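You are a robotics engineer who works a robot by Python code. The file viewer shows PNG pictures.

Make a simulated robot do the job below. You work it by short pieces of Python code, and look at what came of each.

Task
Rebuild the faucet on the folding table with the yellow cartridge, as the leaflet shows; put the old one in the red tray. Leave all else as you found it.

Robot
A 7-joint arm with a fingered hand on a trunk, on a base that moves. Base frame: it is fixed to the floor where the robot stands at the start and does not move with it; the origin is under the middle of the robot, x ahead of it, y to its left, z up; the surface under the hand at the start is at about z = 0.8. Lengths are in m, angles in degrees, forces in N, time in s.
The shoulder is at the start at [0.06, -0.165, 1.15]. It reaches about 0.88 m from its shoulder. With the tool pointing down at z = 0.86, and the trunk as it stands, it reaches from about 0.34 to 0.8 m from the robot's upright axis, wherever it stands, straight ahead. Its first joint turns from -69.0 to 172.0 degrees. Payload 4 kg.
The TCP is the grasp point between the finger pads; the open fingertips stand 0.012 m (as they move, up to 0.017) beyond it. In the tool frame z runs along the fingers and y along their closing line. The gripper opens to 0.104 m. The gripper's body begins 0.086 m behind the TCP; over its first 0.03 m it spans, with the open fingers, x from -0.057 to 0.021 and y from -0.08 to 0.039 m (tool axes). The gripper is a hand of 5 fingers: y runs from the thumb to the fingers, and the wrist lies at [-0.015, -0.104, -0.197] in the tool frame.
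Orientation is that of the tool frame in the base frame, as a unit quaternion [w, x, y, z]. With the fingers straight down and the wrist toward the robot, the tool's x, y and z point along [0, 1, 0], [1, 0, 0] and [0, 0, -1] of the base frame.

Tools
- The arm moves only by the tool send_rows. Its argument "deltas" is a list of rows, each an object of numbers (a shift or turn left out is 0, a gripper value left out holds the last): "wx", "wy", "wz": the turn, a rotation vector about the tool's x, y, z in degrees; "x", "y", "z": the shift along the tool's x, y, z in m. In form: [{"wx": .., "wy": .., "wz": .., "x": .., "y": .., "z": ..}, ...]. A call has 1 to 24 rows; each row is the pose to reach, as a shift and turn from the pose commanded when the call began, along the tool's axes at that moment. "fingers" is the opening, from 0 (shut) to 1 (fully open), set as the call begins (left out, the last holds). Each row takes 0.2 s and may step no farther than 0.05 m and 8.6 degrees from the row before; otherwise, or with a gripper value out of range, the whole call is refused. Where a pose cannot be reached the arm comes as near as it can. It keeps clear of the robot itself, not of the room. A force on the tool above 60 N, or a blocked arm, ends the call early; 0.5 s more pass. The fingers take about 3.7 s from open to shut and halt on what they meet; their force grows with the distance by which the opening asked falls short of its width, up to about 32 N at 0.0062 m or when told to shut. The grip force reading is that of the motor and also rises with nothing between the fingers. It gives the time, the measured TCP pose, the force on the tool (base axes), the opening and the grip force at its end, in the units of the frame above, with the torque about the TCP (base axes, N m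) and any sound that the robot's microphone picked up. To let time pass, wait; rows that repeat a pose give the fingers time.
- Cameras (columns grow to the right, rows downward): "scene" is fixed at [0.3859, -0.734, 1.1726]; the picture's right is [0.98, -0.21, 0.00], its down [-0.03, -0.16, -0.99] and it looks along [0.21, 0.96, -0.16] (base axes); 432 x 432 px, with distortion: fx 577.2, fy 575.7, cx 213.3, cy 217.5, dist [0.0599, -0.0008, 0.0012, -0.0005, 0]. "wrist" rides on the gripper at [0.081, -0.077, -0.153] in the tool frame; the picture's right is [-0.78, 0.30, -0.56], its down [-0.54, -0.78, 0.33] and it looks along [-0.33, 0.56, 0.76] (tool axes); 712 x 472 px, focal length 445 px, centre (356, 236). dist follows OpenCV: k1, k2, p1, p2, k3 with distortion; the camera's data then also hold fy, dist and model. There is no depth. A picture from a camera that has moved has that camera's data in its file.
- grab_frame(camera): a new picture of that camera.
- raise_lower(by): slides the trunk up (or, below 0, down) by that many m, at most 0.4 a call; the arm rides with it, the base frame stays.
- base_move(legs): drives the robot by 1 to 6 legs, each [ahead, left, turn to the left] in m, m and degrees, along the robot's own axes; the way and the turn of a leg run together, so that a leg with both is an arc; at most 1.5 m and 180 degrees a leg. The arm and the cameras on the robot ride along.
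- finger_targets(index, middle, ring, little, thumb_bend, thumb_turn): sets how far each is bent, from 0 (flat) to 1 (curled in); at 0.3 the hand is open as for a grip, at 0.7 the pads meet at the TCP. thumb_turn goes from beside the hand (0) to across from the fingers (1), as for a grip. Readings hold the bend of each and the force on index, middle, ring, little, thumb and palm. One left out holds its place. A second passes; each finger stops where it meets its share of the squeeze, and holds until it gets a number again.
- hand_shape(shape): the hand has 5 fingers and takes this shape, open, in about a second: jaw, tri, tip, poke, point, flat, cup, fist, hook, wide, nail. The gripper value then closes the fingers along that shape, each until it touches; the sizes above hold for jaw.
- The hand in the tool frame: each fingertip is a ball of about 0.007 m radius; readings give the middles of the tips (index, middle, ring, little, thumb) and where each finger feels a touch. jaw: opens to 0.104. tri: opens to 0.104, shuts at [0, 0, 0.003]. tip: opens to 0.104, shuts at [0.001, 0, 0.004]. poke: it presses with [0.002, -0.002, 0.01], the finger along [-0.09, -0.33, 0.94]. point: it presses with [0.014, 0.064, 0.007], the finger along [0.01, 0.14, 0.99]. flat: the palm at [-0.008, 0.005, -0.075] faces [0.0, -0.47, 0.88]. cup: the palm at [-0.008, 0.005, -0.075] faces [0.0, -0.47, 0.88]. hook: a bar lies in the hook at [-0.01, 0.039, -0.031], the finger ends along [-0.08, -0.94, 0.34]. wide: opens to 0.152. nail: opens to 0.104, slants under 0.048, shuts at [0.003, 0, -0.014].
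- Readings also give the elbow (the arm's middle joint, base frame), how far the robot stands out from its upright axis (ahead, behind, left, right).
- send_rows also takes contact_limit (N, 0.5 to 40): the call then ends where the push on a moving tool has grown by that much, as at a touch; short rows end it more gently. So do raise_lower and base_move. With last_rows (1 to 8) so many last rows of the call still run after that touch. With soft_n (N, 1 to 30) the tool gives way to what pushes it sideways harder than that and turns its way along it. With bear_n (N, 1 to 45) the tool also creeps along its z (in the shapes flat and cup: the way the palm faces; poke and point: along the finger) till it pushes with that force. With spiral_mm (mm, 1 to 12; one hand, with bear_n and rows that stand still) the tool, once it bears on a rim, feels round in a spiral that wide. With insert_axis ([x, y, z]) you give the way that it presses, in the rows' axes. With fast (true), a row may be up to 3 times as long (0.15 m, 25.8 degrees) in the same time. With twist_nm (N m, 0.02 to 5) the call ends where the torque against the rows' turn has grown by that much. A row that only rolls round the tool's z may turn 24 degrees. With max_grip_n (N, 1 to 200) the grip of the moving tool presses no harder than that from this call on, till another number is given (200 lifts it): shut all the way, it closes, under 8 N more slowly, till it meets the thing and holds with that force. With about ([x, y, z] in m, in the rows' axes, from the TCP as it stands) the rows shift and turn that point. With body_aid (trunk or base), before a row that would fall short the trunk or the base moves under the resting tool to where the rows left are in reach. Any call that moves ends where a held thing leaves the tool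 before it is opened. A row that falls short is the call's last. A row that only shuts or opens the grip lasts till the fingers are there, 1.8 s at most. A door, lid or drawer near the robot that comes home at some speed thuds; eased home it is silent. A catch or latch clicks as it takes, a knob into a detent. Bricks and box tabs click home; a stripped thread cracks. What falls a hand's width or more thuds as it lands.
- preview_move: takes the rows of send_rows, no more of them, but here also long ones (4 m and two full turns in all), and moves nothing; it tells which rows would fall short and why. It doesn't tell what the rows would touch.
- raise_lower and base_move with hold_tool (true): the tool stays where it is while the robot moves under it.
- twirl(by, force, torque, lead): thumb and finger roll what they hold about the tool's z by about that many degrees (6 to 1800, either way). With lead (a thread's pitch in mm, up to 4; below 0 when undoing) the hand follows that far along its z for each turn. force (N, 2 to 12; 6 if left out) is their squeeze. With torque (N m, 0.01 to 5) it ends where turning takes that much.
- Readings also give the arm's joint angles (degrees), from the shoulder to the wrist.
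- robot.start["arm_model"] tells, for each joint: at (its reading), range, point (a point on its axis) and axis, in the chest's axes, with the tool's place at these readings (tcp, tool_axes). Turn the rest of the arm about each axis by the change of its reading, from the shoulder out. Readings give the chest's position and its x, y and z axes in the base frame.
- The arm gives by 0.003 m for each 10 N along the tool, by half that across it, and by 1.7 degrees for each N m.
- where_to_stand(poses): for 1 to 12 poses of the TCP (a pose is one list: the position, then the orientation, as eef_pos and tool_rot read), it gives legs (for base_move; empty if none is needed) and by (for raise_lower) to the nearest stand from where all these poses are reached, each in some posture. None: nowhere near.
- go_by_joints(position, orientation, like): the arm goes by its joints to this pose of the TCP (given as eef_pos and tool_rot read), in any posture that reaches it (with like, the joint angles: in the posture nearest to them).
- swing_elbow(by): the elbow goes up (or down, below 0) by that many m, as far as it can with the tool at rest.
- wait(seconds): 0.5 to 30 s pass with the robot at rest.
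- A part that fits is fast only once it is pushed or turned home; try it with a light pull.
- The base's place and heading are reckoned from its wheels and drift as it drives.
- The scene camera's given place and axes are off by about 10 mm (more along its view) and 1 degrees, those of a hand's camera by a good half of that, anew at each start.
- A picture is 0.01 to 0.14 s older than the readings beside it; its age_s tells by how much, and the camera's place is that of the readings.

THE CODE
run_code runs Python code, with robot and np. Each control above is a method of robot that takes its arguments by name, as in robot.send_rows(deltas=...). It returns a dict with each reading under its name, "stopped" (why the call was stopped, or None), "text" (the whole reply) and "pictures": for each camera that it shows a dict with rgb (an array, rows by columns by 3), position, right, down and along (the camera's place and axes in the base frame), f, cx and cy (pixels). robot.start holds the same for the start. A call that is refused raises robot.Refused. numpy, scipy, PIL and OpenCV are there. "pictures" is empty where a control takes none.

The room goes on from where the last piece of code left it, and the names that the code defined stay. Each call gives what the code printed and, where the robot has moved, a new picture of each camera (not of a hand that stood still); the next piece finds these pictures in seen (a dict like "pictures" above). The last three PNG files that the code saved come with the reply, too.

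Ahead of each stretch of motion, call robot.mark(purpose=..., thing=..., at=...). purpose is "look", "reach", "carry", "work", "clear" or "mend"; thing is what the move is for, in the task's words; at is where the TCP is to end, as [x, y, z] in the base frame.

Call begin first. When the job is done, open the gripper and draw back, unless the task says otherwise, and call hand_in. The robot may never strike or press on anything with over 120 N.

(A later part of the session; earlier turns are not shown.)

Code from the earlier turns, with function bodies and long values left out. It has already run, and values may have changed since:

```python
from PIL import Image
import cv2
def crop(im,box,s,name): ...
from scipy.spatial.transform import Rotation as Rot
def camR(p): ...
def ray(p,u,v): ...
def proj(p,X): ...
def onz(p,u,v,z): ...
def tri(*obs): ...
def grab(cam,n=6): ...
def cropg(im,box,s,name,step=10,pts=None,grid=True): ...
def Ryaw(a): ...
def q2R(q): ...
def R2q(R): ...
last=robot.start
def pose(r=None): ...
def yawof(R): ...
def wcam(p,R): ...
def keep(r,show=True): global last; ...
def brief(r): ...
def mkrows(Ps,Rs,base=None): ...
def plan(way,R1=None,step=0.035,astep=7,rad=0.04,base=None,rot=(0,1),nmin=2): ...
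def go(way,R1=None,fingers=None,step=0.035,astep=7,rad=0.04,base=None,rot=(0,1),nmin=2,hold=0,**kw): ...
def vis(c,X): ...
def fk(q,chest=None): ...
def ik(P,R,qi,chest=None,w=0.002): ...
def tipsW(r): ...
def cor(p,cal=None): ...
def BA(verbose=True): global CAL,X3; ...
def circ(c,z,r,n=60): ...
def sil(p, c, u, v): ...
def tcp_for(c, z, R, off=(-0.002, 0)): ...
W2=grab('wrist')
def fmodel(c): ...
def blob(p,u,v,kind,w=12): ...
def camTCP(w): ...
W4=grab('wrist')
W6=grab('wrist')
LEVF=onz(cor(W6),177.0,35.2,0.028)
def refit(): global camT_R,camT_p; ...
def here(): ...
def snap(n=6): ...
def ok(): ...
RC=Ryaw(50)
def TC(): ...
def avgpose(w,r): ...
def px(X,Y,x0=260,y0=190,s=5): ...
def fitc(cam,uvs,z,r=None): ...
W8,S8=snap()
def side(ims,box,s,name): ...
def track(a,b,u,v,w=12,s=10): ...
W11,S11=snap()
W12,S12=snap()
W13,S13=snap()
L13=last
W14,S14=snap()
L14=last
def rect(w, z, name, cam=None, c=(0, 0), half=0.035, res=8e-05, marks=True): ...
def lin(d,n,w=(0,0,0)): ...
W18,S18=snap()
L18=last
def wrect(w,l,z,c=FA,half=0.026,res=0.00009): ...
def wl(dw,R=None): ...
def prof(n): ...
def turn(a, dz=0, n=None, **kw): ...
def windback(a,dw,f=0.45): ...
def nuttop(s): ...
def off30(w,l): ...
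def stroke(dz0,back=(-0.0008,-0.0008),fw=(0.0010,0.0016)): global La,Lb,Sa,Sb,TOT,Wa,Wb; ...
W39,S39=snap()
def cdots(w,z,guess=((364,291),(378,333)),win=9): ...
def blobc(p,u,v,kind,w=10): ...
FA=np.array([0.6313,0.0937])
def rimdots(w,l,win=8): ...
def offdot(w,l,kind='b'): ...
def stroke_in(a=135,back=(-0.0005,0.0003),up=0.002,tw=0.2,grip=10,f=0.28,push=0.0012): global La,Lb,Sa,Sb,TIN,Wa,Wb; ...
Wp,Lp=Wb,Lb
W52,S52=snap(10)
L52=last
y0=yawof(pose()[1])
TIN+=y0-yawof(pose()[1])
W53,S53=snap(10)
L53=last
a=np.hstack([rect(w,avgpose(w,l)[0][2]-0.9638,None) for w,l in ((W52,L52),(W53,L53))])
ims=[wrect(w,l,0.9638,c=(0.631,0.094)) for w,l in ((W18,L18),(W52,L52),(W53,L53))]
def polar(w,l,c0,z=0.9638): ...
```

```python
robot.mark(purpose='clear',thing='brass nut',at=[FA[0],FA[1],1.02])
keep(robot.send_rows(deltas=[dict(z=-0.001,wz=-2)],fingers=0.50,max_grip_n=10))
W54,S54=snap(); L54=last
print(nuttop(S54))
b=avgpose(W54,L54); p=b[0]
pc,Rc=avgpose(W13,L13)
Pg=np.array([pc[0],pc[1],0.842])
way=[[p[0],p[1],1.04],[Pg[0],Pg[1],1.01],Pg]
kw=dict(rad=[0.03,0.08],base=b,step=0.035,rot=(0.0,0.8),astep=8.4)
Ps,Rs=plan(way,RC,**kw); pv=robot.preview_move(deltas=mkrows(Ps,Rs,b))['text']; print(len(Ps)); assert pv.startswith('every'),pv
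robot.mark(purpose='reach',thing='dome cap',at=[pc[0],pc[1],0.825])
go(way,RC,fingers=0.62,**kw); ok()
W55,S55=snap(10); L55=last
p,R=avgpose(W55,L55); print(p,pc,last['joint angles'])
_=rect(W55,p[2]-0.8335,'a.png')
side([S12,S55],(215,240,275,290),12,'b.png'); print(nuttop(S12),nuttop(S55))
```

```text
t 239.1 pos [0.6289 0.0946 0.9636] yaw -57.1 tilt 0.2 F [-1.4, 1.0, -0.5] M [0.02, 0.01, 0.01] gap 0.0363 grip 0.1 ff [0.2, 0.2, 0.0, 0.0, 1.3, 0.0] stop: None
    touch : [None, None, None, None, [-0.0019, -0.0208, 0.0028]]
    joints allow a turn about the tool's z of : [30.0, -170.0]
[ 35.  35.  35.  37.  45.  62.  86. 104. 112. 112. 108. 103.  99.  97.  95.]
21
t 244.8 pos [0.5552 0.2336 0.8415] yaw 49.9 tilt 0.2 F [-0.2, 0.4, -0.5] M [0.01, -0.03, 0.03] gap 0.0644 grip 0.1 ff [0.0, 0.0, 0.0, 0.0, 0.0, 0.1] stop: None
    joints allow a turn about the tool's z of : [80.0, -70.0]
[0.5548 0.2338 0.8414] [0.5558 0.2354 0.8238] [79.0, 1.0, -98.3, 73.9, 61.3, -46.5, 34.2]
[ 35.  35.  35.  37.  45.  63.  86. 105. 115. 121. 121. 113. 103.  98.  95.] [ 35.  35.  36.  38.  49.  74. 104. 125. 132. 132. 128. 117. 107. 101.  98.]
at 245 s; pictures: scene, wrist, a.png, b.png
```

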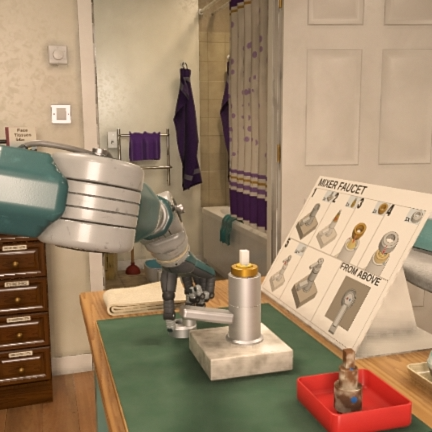

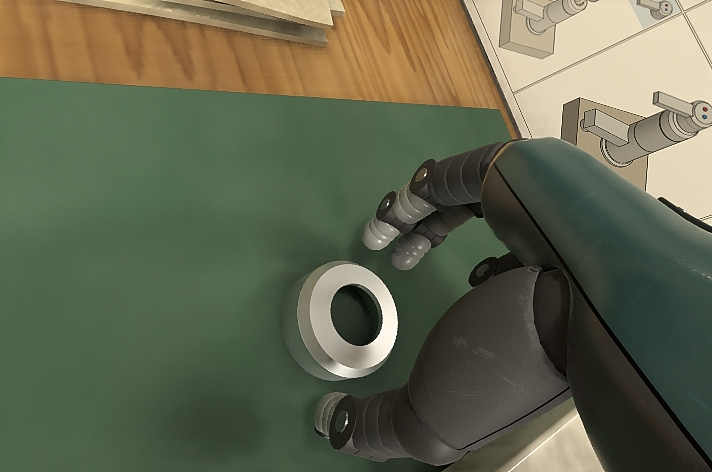

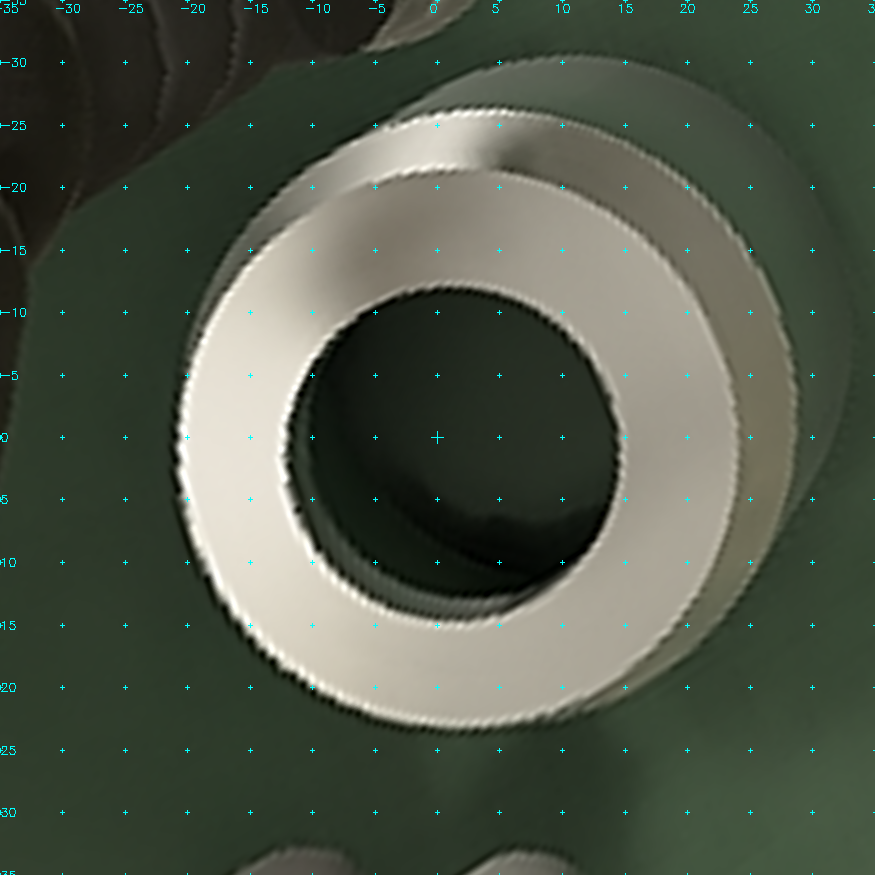

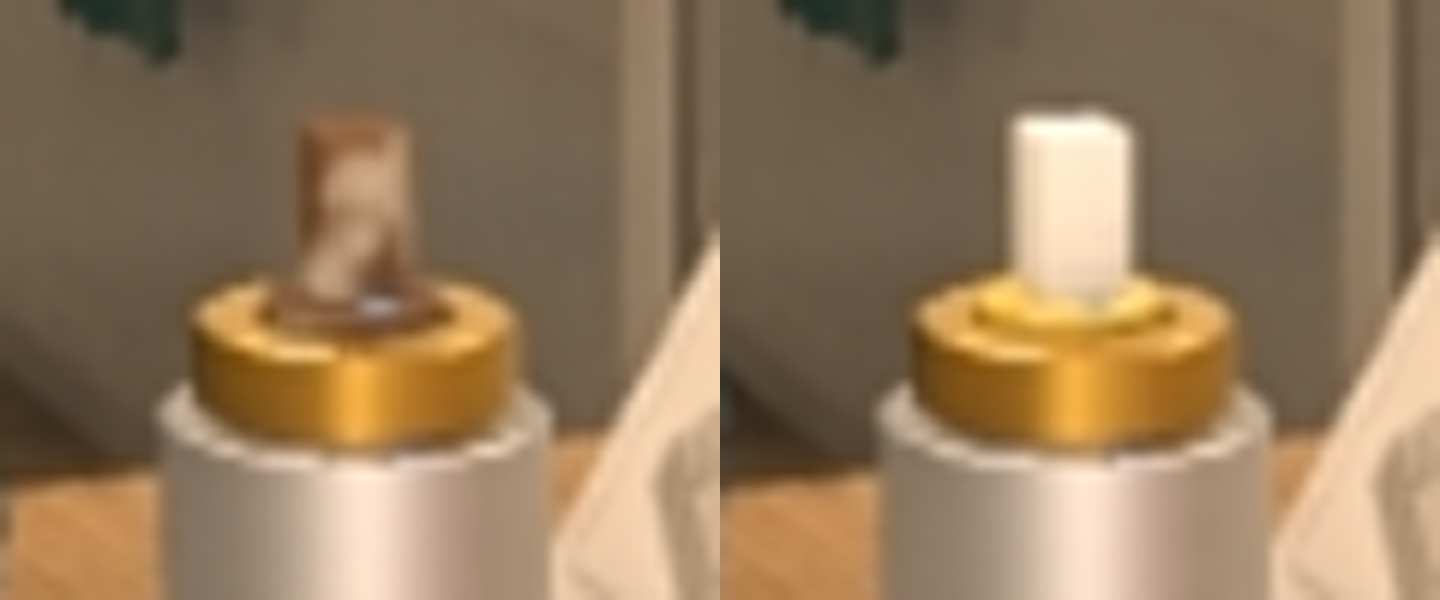

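```python
S55=grab('scene',24)
def vshift(a,b,box,ch=lambda x:x.mean(2)):
    x0,y0,x1,y1=box; A=ch(a['rgb']).astype(np.float32);B=ch(b['rgb']).astype(np.float32); best=[]
    ds=np.arange(-1,1.01,0.02)
    for d in ds:
        Bs=cv2.warpAffine(B,np.float32([[1,0,0],[0,1,d]]),B.shape[::-1],flags=cv2.INTER_LANCZOS4)
        best.append(np.corrcoef(A[y0:y1,x0:x1].ravel(),Bs[y0:y1,x0:x1].ravel())[0,1])
    return round(float(ds[np.argmax(best)]*1.57),2),round(float(max(best)),3)
for n,box in {'left':(229,260,235,272),'right':(254,260,260,272),'front':(236,268,252,273),'rim (ref)':(232,275,256,282)}.items():
    print(n,'higher by mm',vshift(S12,S55,box),vshift(S11,S55,box),vshift(S12,S55,box,lambda x:x[...,0]-x[...,2]))
```

```text
left higher by mm (-0.09, 0.997) (-0.09, 0.996) (-0.06, 1.0)
right higher by mm (0.0, 0.989) (0.0, 0.991) (0.09, 0.999)
front higher by mm (0.19, 0.949) (0.19, 0.956) (1.57, 0.698)
rim (ref) higher by mm (-0.06, 0.996) (0.0, 0.997) (0.0, 0.998)
at 245 s; pictures: none, as the robot has not moved
```

```python
keep(robot.send_rows(deltas=[dict(x=0.0016*u,y=0.001*u,z=0.016*u) for u in prof(4)],fingers=0.54)); ok()
W56,S56=snap(); L56=last
p,R=avgpose(W56,L56); print(p)
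_=rect(W56,p[2]-0.834,'a.png')
```

```text
t 246.1 pos [0.5549 0.2348 0.8248] yaw 49.9 tilt 0.2 F [0.2, 0.4, -0.2] M [0.0, 0.0, 0.0] gap 0.0555 grip 0.0 ff [0.0, 0.0, 0.0, 0.0, 0.0, 0.1] stop: None
    joints allow a turn about the tool's z of : [80.0, -70.0]
[0.5545 0.2348 0.8249]
at 246 s; pictures: scene, wrist, a.png
```

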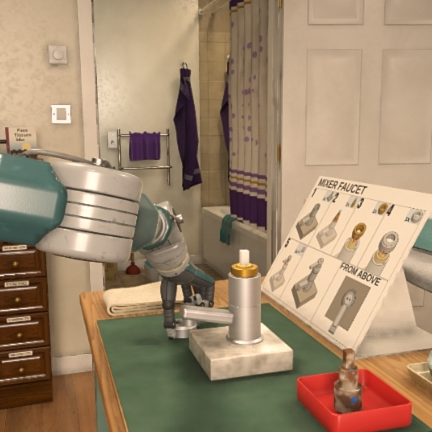

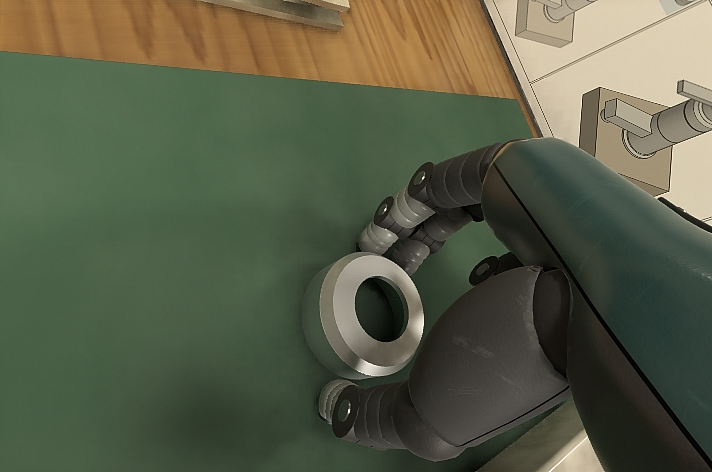

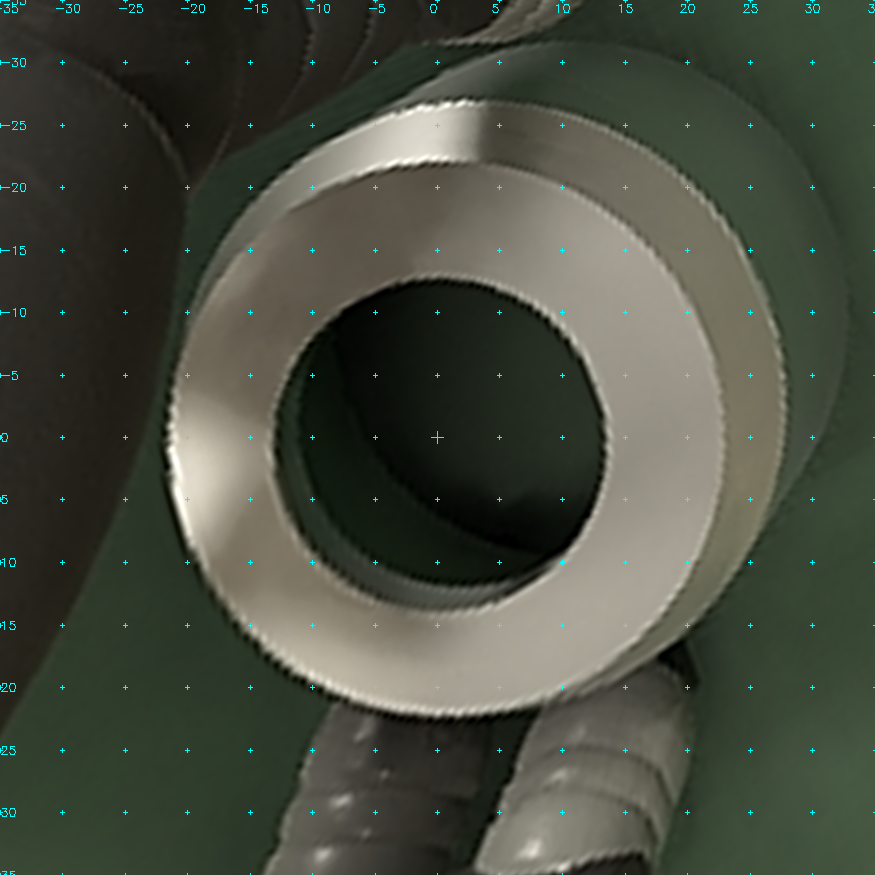

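```python
keep(robot.send_rows(deltas=[dict(x=0.0012)]*6,fingers=0.395,max_grip_n=6)); print(last['fingertips'])
W57,S57=snap(); L57=last
ff=last['finger forces']; assert min(ff[0],ff[1])>0.8 and ff[4]>3
b=avgpose(W57,L57); p=b[0]
Pg=tcp_for(FA,1.006,RC,(-0.0005,0))
way=[[p[0],p[1],1.025],[Pg[0],Pg[1],1.04],Pg]
robot.mark(purpose='carry',thing='dome cap',at=[FA[0],FA[1],0.963])
go(way,RC,rad=[0.08,0.025],base=b,step=0.028,hold=1); ok()
W58,S58=snap(10); L58=last
p,R=avgpose(W58,L58); print(p, offdot(W58,L58,'r'),offdot(W58,L58,'b'))
a=np.hstack([rect(W58,b[0][2]-0.834,None),rect(W58,p[2]-0.9512,None)]); Image.fromarray(a).save('a.png')
cropg(S58['rgb'],(205,200,285,300),9,'b.png')
```

```text
t 247.6 pos [0.5537 0.2352 0.8251] yaw 49.9 tilt 0.2 F [-0.6, -0.2, 0.2] M [0.01, -0.01, 0.0] gap 0.0447 grip 5.7 ff [2.9, 2.9, 0.1, 0.0, 5.8, 0.1] stop: None
    mean force : [0.15, 0.06, 0.21]
    touch : [[0.0078, 0.0249, 0.004], [-0.0081, 0.0235, 0.0043], None, None, [0.0008, -0.0249, 0.0033]]
    joints allow a turn about the tool's z of : [80.0, -70.0]
[[0.0092, 0.0299, 0.0046], [-0.0085, 0.0294, 0.0036], [-0.0239, -0.0069, -0.0627], [-0.0346, -0.0086, -0.0678], [0.0007, -0.031, 0.0038]]
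t 251.4 pos [0.6309 0.094  1.0064] yaw 49.9 tilt 0.4 F [0.0, -1.2, 0.0] M [-0.01, 0.0, 0.0] gap 0.0446 grip 6.2 ff [2.8, 2.8, 0.0, 0.0, 5.8, 0.0] stop: None
    touch : [[0.0079, 0.0251, 0.0038], [-0.0079, 0.0236, 0.0048], None, None, [0.0012, -0.0245, 0.0035]]
    joints allow a turn about the tool's z of : [130.0, -70.0]
[0.6305 0.0944 1.0062] [0.0001 0.0006] [-0.0006 -0.0003]
at 251 s; pictures: scene, wrist, a.png, b.png
```

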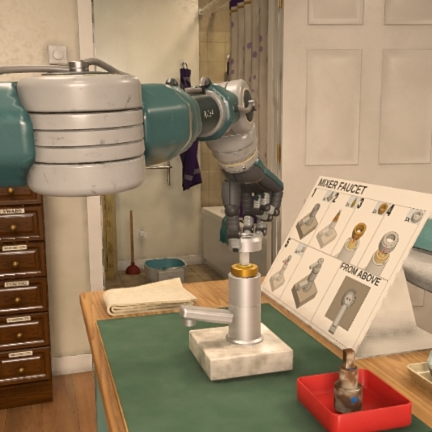

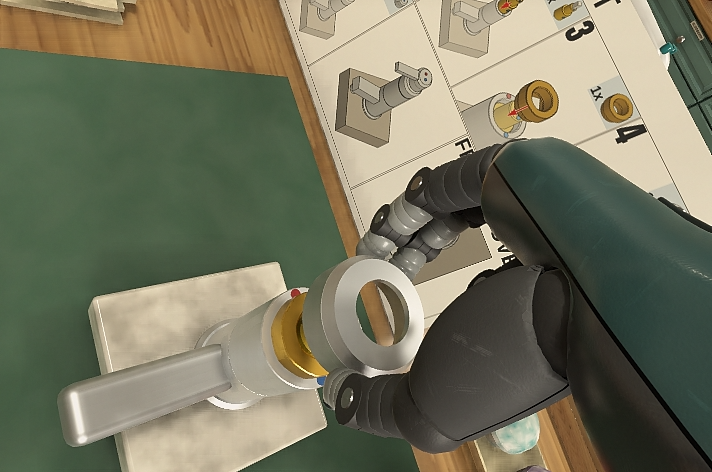

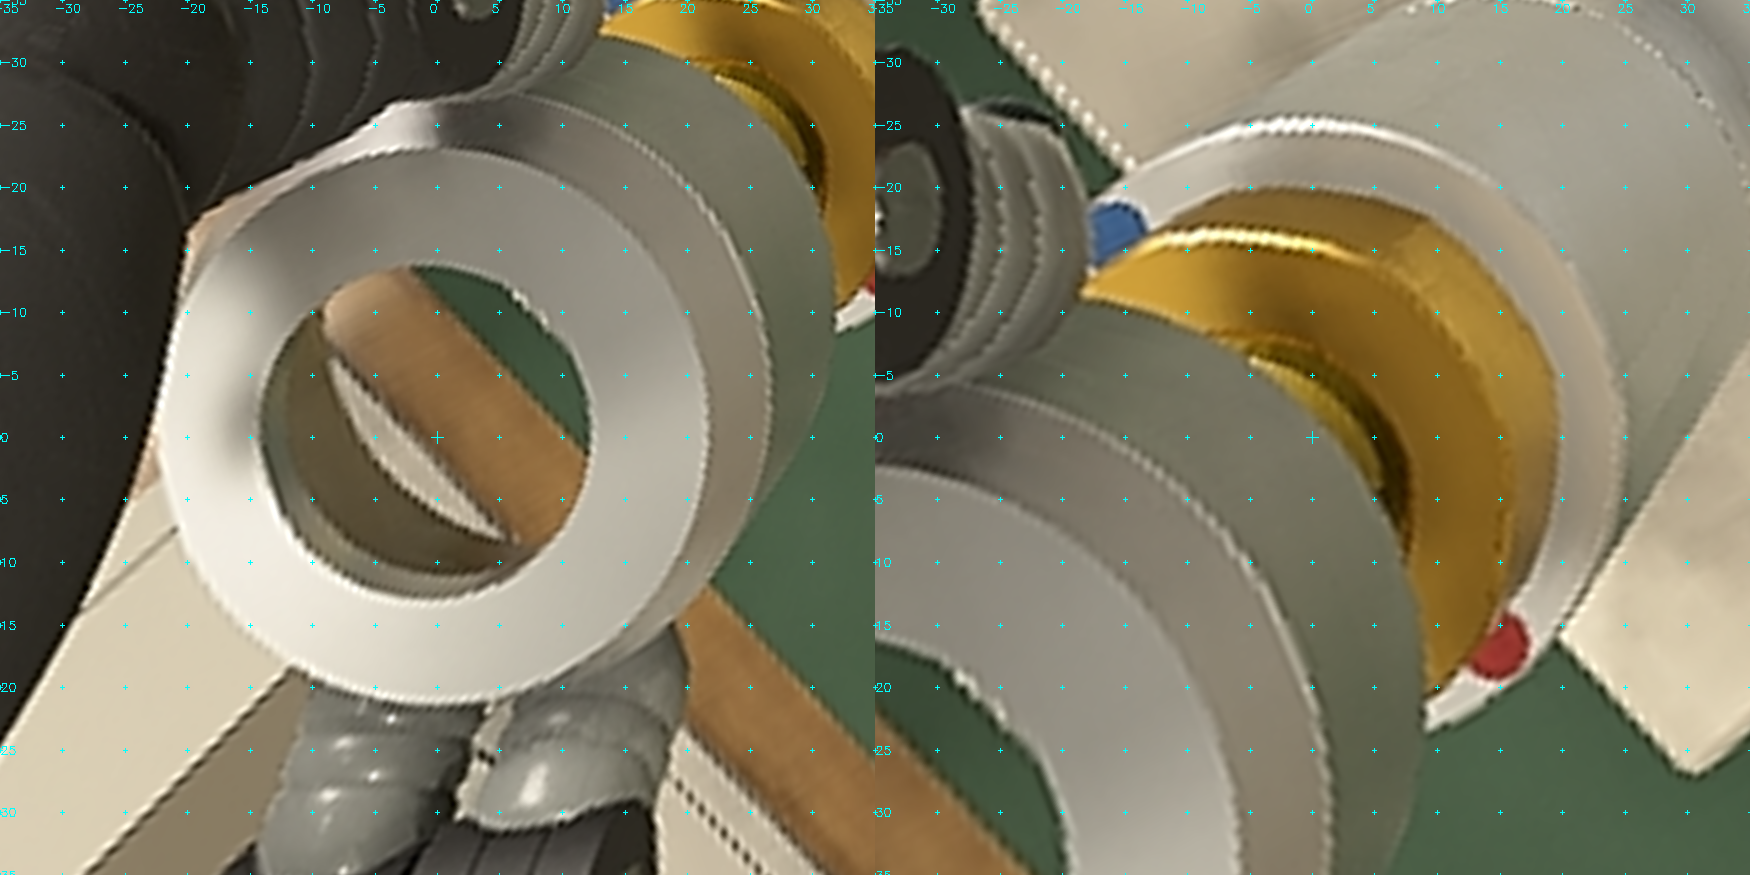

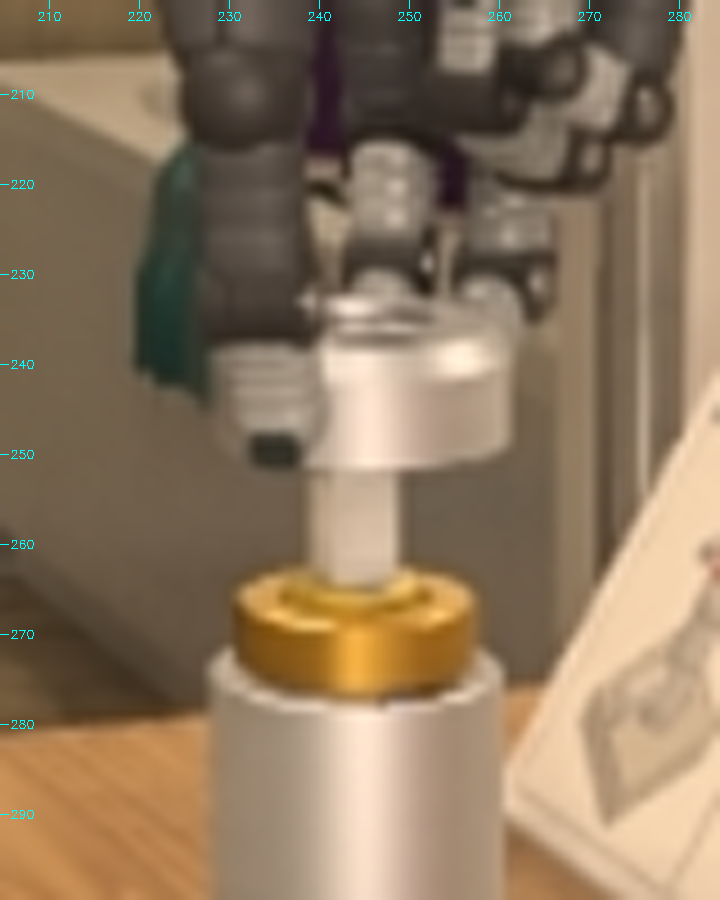

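```python
zs=[0.003,0.008,0.013,0.018,0.023,0.027,0.030,0.033,0.036,0.039,0.041,0.043,0.045,0.047,0.049]
keep(robot.send_rows(deltas=[dict(x=0.0004*min(1,z/0.012),y=0.0003*min(1,z/0.012),z=z) for z in zs],contact_limit=3.5))
W59,S59=snap(10); L59=last
p,R=avgpose(W59,L59); print(p)
side([W8,W59],(260,190,480,430),4,'a.png'); side([S8,S59],(205,220,285,300),9,'b.png')
```

```text
t 254.7 pos [0.6295 0.0959 0.966 ] yaw 49.9 tilt 0.4 F [-2.5, 0.3, 0.6] M [-0.07, 0.01, 0.01] gap 0.0443 grip 5.9 ff [2.5, 2.6, 0.0, 0.1, 6.1, 0.1] stop: stopped in row 14: the force on the tool changed by as much as was asked; the commanded pose now lies on the row's line, as far along as the tool got
    touch : [[0.0078, 0.0237, 0.0035], [-0.0074, 0.0233, 0.0038], None, None, [0.001, -0.0254, 0.0035]]
    joints allow a turn about the tool's z of : [130.0, -70.0]
    heard : snap
    stopped in row 14 : the force on the tool changed by as much as was asked; the commanded pose now lies on the row's line, as far along as the tool got
[0.6298 0.0955 0.9659]
at 255 s; pictures: scene, wrist, a.png, b.png
```

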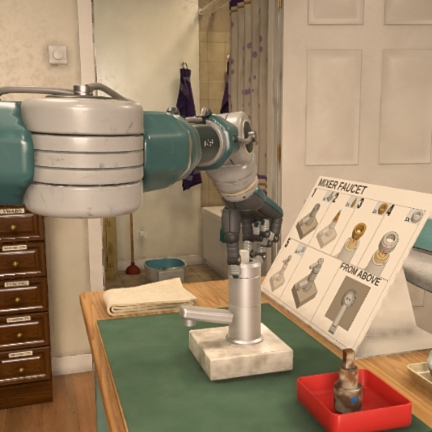

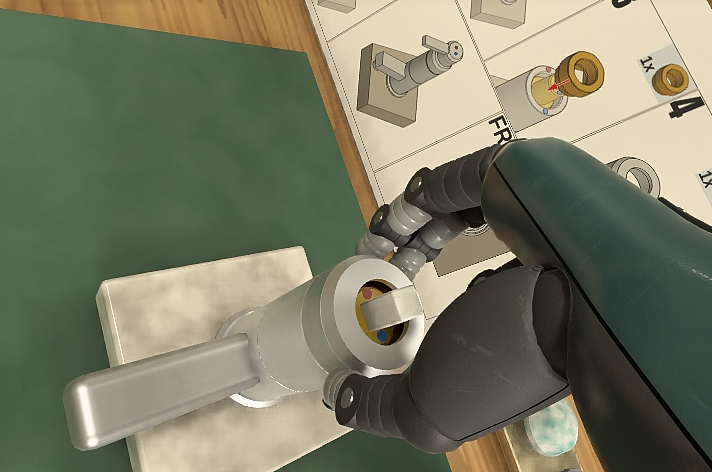

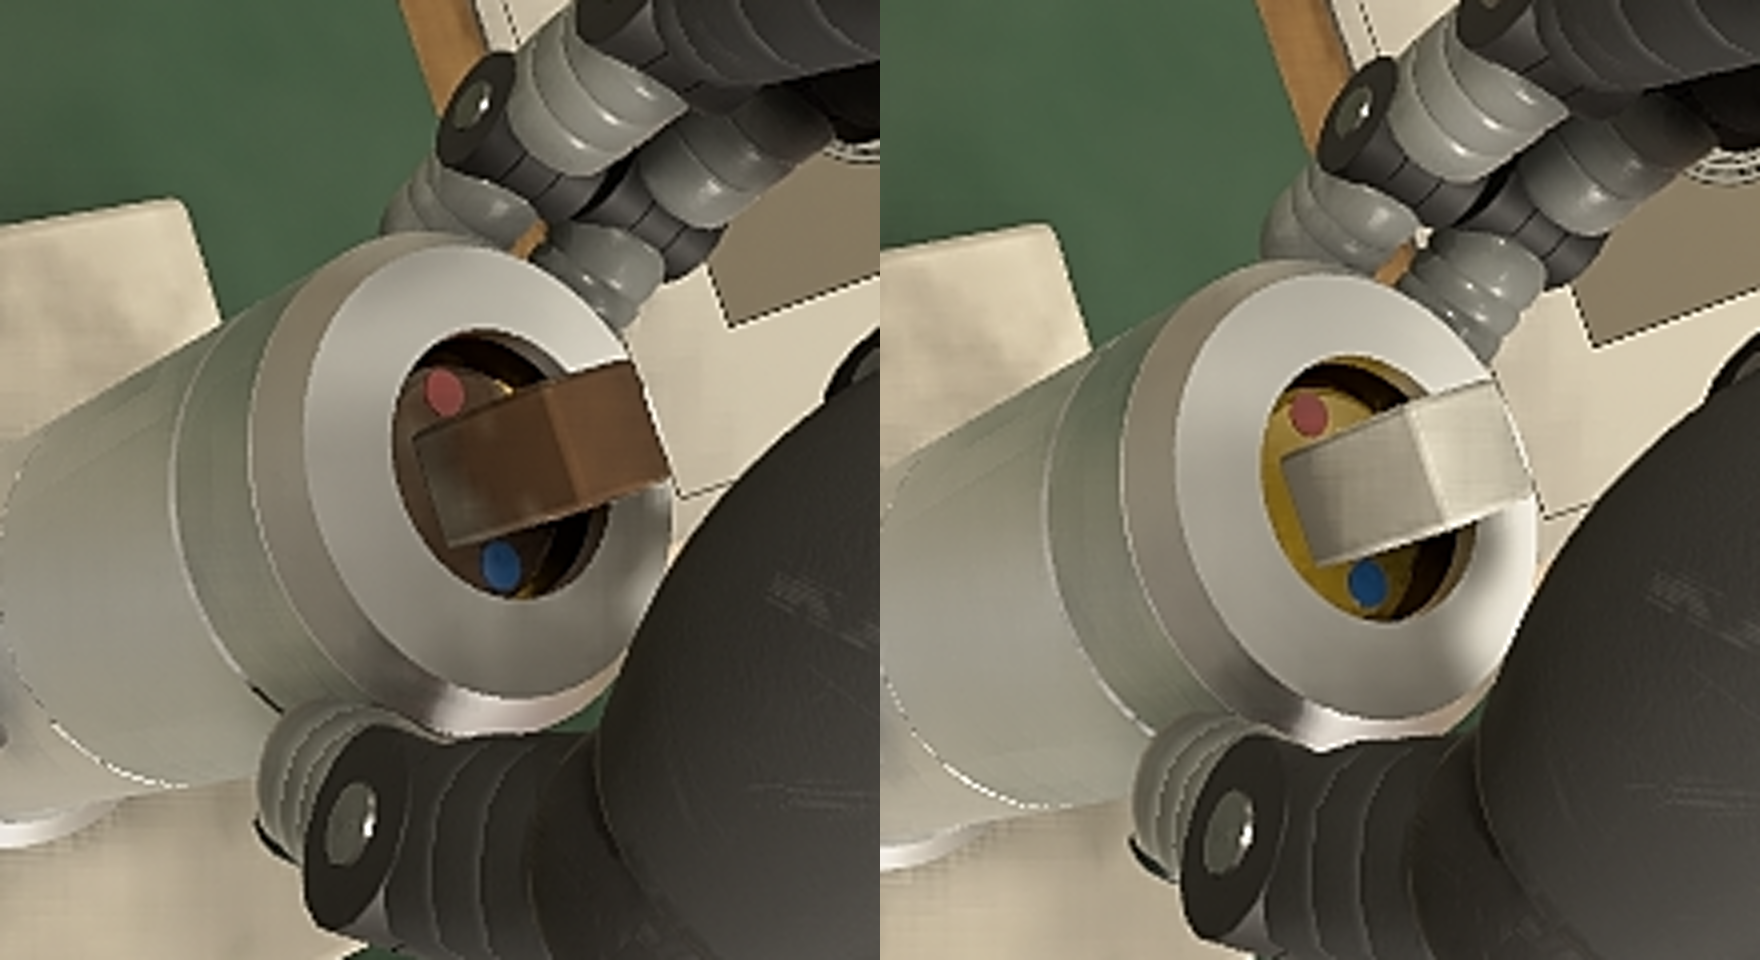

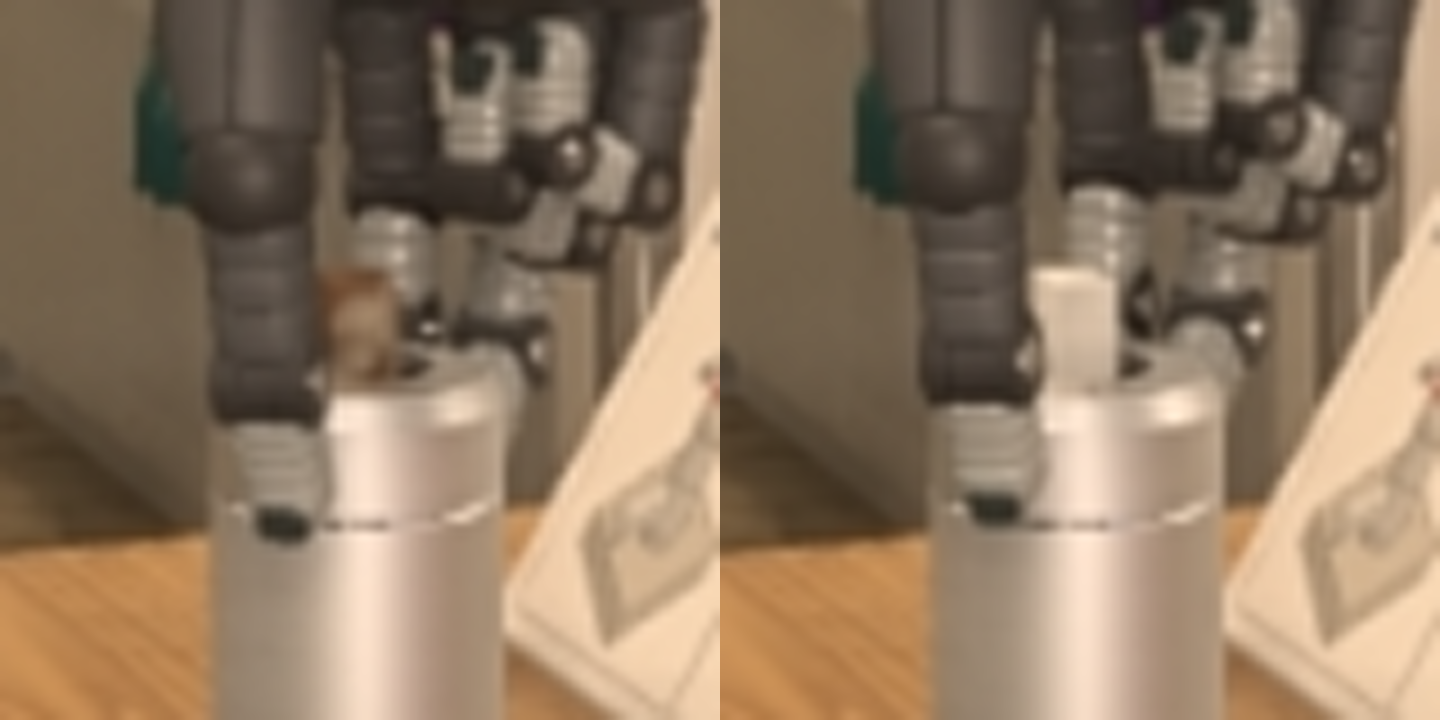

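```python
robot.mark(purpose='work',thing='dome cap',at=[FA[0],FA[1],0.966])
keep(robot.send_rows(deltas=[dict(z=-0.0006*(i+1)) for i in range(7)],contact_limit=2.2))
W60,S60=snap(10); L60=last
print(avgpose(W60,L60)[0])
side([W59,W60],(260,190,480,430),4,'a.png'); side([S59,S60],(205,220,285,300),9,'b.png')
```

```text
t 255.9 pos [0.6309 0.0957 0.9665] yaw 49.9 tilt 0.4 F [-1.6, -0.1, -0.1] M [-0.03, 0.0, -0.03] gap 0.0436 grip 5.6 ff [2.3, 2.1, 0.0, 0.0, 5.8, 0.0] stop: stopped in row 4: the force on the tool changed by as much as was asked; the commanded pose now lies on the row's line, as far along as the tool got
    touch : [[0.0078, 0.0234, 0.0038], [-0.0079, 0.0236, 0.0037], None, None, [0.0011, -0.0253, 0.0031]]
    joints allow a turn about the tool's z of : [130.0, -70.0]
    stopped in row 4 : the force on the tool changed by as much as was asked; the commanded pose now lies on the row's line, as far along as the tool got
[0.6306 0.0954 0.9664]
at 256 s; pictures: scene, wrist, a.png, b.png
```

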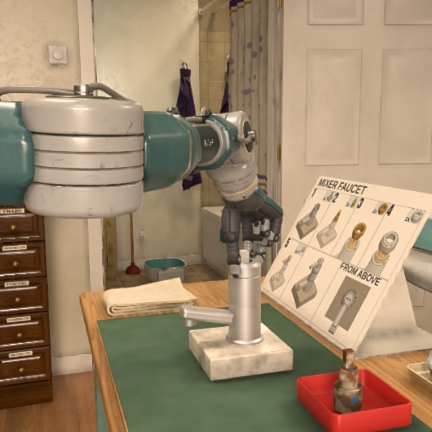

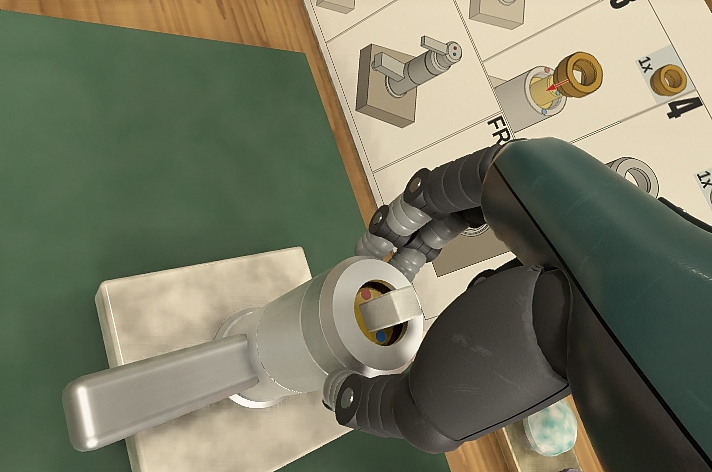

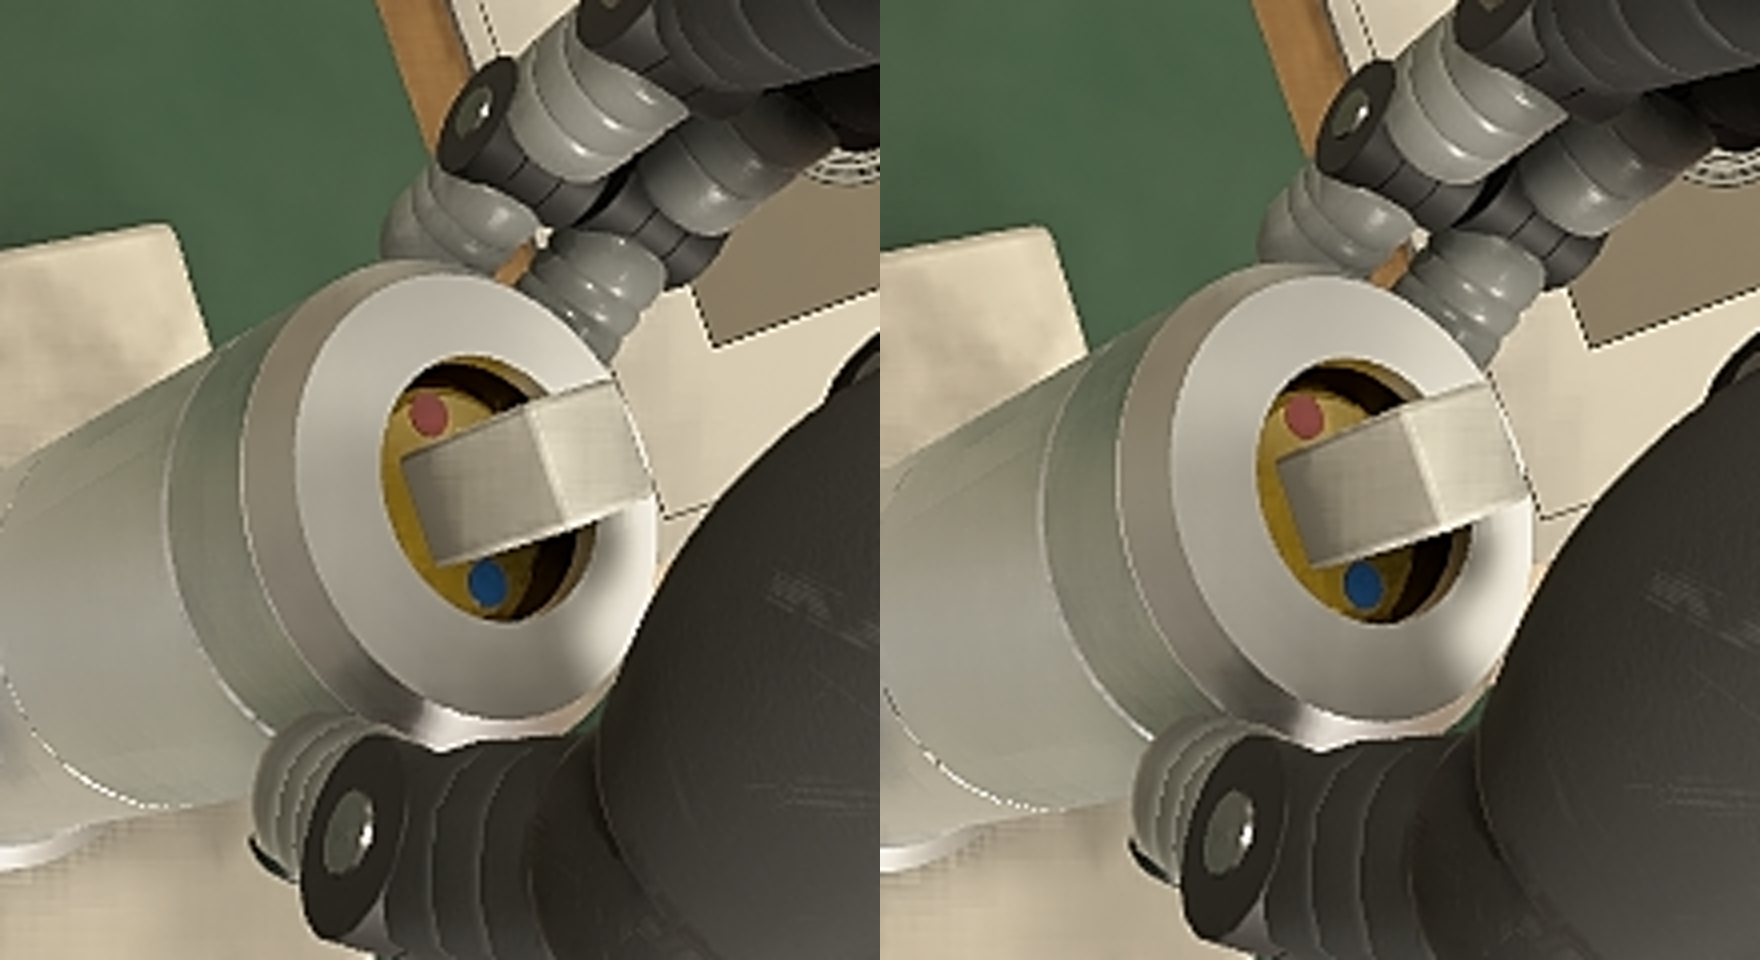

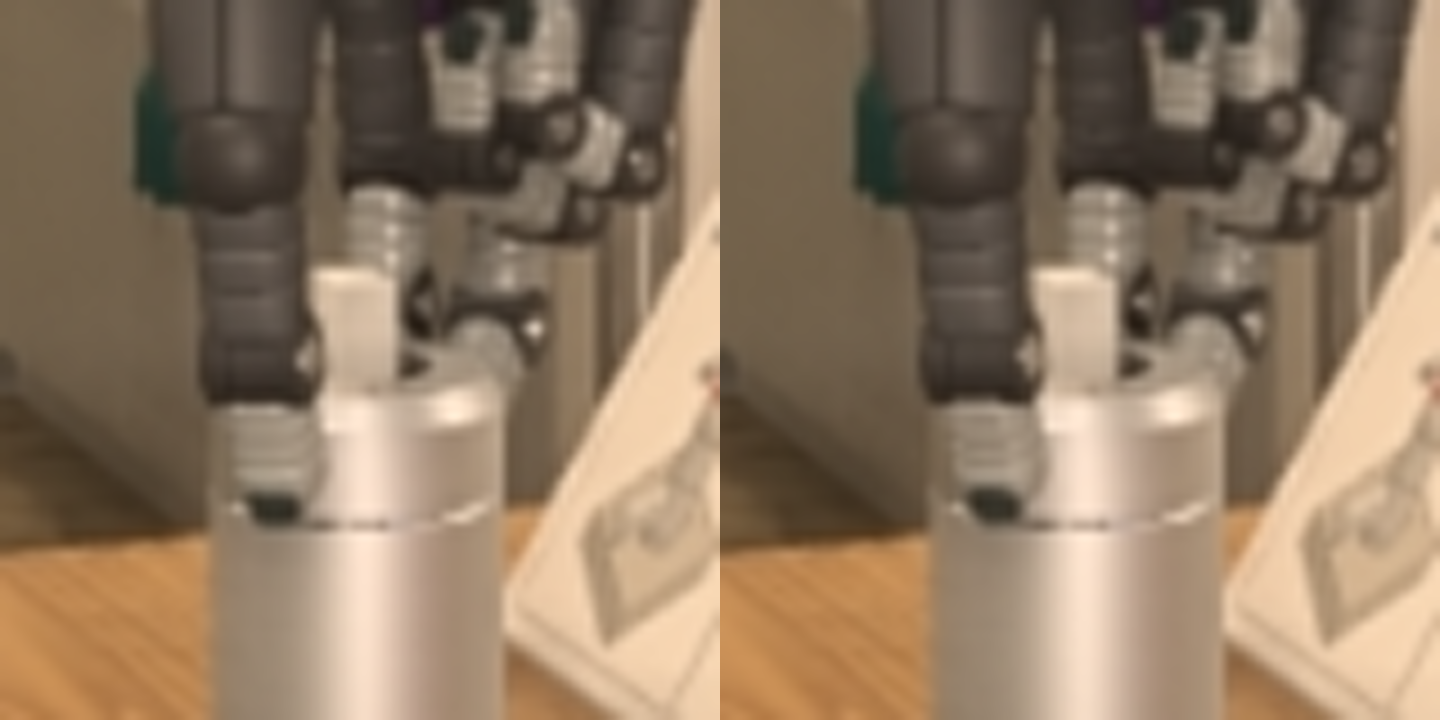

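```python
print(LEVF, tri((cor(W6),177.0,35.2),(cor(W39),66,-2)))
ch=np.array([0.004,-0.002,1.155-0.62]); qn=np.array(last['joint angles'])
for H in (70,80,90,100,115):
    Rz=Rot.from_euler('z',-H,degrees=True).as_matrix(); loc=Rz@(LEVF-[0.004,-0.004,0])
    for dl in (80,90):
        q,e=ik(np.r_[loc[:2],0.016],Ryaw(164-dl-H),qn,ch); el=fk(q,ch)[2][3]
        print(H,dl,loc[:2],q.round(),round(e,4),'elbow',Rz.T@el)
```

```text
[-0.2411  0.5006  0.028 ] (array([-0.2376,  0.4973,  0.0354]), [0.0001, 0.0001])
70 80 [0.3903 0.4029] [ 36. -23. -90.  56.  -1. -65.  80.] 0.0541 elbow [0.0944 0.2222 0.2827]
70 90 [0.3903 0.4029] [ 35. -23. -90.  57.  -2. -71.  88.] 0.067 elbow [0.0935 0.2198 0.2808]
80 80 [0.4544 0.329 ] [ 42. -23. -90.  49.   6. -68.  86.] 0.0182 elbow [0.059  0.2616 0.3043]
80 90 [0.4544 0.329 ] [ 42. -23. -90.  50.   5. -73.  94.] 0.0316 elbow [0.0588 0.2605 0.3034]
90 80 [0.5046 0.2451] [ 43. -17. -84.  50.   4. -72.  87.] 0.0 elbow [0.0451 0.2829 0.2993]
90 90 [0.5046 0.2451] [ 44. -21. -84.  44.   5. -75.  95.] 0.0 elbow [0.0216 0.2785 0.3086]
100 80 [0.5395 0.1537] [ 43.  -6. -79.  60.   5. -77.  90.] 0.0 elbow [0.0579 0.3114 0.2887]
100 90 [0.5395 0.1537] [ 45.  -9. -80.  55.   6. -81.  99.] 0.0 elbow [0.0368 0.3095 0.2961]
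115 80 [0.5609 0.0089] [ 37.   9. -66.  73.  -0. -82.  90.] 0.0 elbow [0.0681 0.331  0.2641]
115 90 [0.5609 0.0089] [ 38.   6. -66.  69.   1. -88.  99.] 0.0 elbow [0.0487 0.3313 0.2689]
at 256 s; pictures: none, as the robot has not moved
```

```python
import inspect
Wn,Sn=snap()
Image.fromarray(np.clip(Wn['rgb'],0,255).astype(np.uint8)).save('wn.png')
Image.fromarray(np.clip(Sn['rgb'],0,255).astype(np.uint8)).resize((864,864),Image.BICUBIC).save('sn.png')
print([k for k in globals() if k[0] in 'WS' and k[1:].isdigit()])
print(robot.start['text'])
```

```text
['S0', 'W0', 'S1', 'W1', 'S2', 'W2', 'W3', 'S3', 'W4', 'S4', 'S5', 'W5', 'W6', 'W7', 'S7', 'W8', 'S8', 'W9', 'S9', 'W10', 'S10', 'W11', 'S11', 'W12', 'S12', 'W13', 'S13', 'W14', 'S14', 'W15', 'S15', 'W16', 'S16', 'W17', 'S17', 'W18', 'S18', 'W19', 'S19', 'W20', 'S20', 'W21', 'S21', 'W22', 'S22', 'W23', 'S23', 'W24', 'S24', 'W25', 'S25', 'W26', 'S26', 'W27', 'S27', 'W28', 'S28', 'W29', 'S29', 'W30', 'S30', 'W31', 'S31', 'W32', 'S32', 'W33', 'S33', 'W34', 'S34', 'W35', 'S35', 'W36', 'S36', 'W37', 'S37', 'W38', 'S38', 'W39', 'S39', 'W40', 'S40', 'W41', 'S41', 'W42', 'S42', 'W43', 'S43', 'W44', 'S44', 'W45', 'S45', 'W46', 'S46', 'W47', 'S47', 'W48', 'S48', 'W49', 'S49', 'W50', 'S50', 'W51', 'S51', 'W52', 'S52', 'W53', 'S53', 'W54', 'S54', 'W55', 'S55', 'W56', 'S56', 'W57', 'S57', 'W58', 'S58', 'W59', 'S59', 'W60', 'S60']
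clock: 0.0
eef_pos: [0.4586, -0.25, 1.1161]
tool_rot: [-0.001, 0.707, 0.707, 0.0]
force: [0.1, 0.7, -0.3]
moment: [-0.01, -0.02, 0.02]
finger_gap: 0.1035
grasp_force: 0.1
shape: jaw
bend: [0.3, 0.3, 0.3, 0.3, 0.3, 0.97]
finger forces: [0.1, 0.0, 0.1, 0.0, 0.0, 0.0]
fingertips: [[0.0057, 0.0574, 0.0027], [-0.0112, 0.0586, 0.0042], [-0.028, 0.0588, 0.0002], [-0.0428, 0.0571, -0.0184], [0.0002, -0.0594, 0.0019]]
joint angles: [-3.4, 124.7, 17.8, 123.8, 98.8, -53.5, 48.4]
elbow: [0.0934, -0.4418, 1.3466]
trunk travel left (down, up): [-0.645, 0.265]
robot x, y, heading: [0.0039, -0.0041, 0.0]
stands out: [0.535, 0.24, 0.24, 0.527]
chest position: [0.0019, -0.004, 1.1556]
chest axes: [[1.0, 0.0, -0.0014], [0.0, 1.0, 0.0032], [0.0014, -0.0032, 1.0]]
at 256 s; pictures: wn.png, sn.png
```

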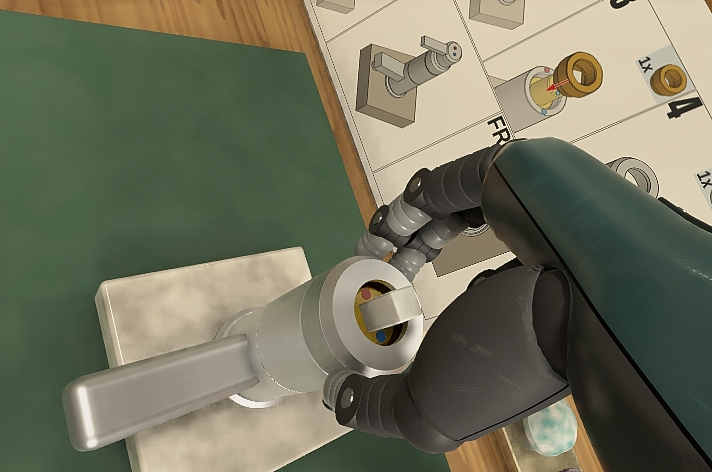

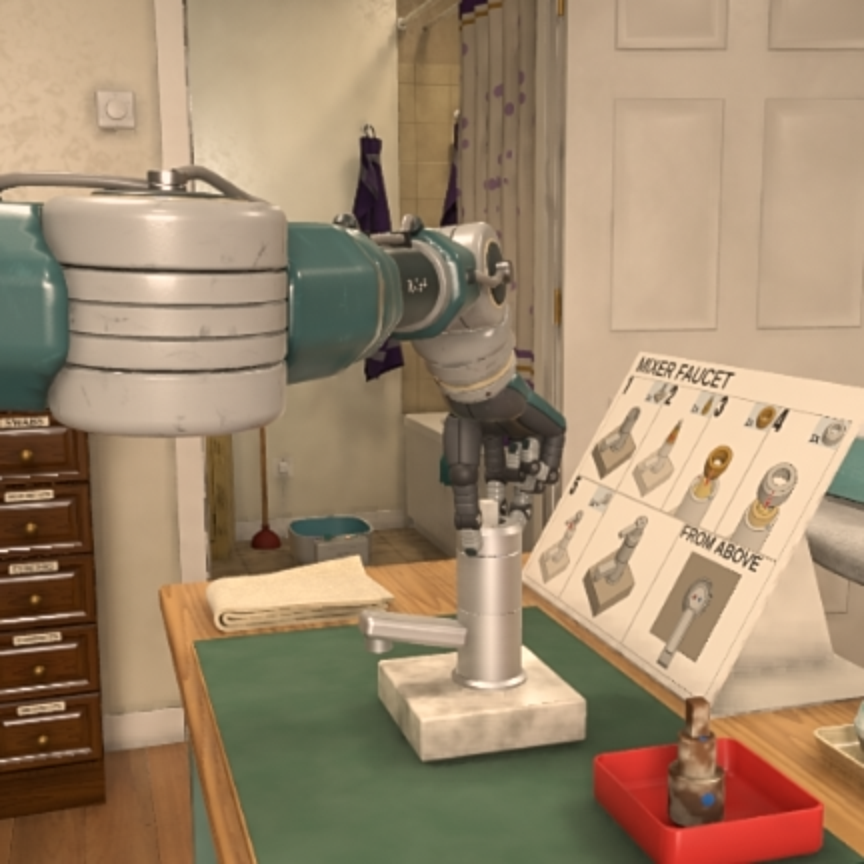

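```python
ims=[]
for k in [2,3,4,5,6,7,8,9,10]:
    w=globals()['W%d'%k]; im=np.ascontiguousarray(np.clip(w['rgb'],0,255).astype(np.uint8)); cv2.putText(im,'W%d'%k,(10,30),0,1,(255,255,0),2); ims.append(im)
    print(k,np.round(camTCP(w)[0],3),round(yawof(camTCP(w)[1]),1), np.round(proj(cor(w),[LEVF[0],LEVF[1],0.028]),0))
M=np.vstack([np.hstack(ims[i*3:i*3+3]) for i in range(3)])
Image.fromarray(M).save('m.png')
```

```text
2 [0.631 0.092 1.024] 75.0 [-402.   68.]
3 [0.633 0.092 0.992] 75.1 [-417.   55.]
4 [0.632 0.092 1.02 ] 75.0 [-400.   68.]
5 [0.551 0.248 0.968] 75.1 [-434.  151.]
6 [0.351 0.048 1.031] 115.0 [177.  35.]
7 [0.631 0.094 0.961] 50.0 [-917.  273.]
8 [0.631 0.094 0.961] 49.9 [-911.  275.]
9 [0.63  0.092 0.979] 49.9 [-880.  277.]
10 [0.631 0.093 0.99 ] 50.0 [-864.  280.]
at 256 s; pictures: none, as the robot has not moved
```

View m.png

```text
The path m.png is not an absolute path, it should start with `/`. Maybe you meant /m.png?
```

```python
import os; print(os.getcwd())
Image.fromarray(np.clip(W6['rgb'],0,255).astype(np.uint8)).resize((1424,944),Image.BICUBIC).save('a.png')
Image.fromarray(np.clip(W2['rgb'],0,255).astype(np.uint8)).resize((1424,944),Image.BICUBIC).save('b.png')
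Image.fromarray(np.clip(W4['rgb'],0,255).astype(np.uint8)).resize((1424,944),Image.BICUBIC).save('c.png')
```

```text
/workdir/runs/start0
at 256 s; pictures: a.png, b.png, c.png
```

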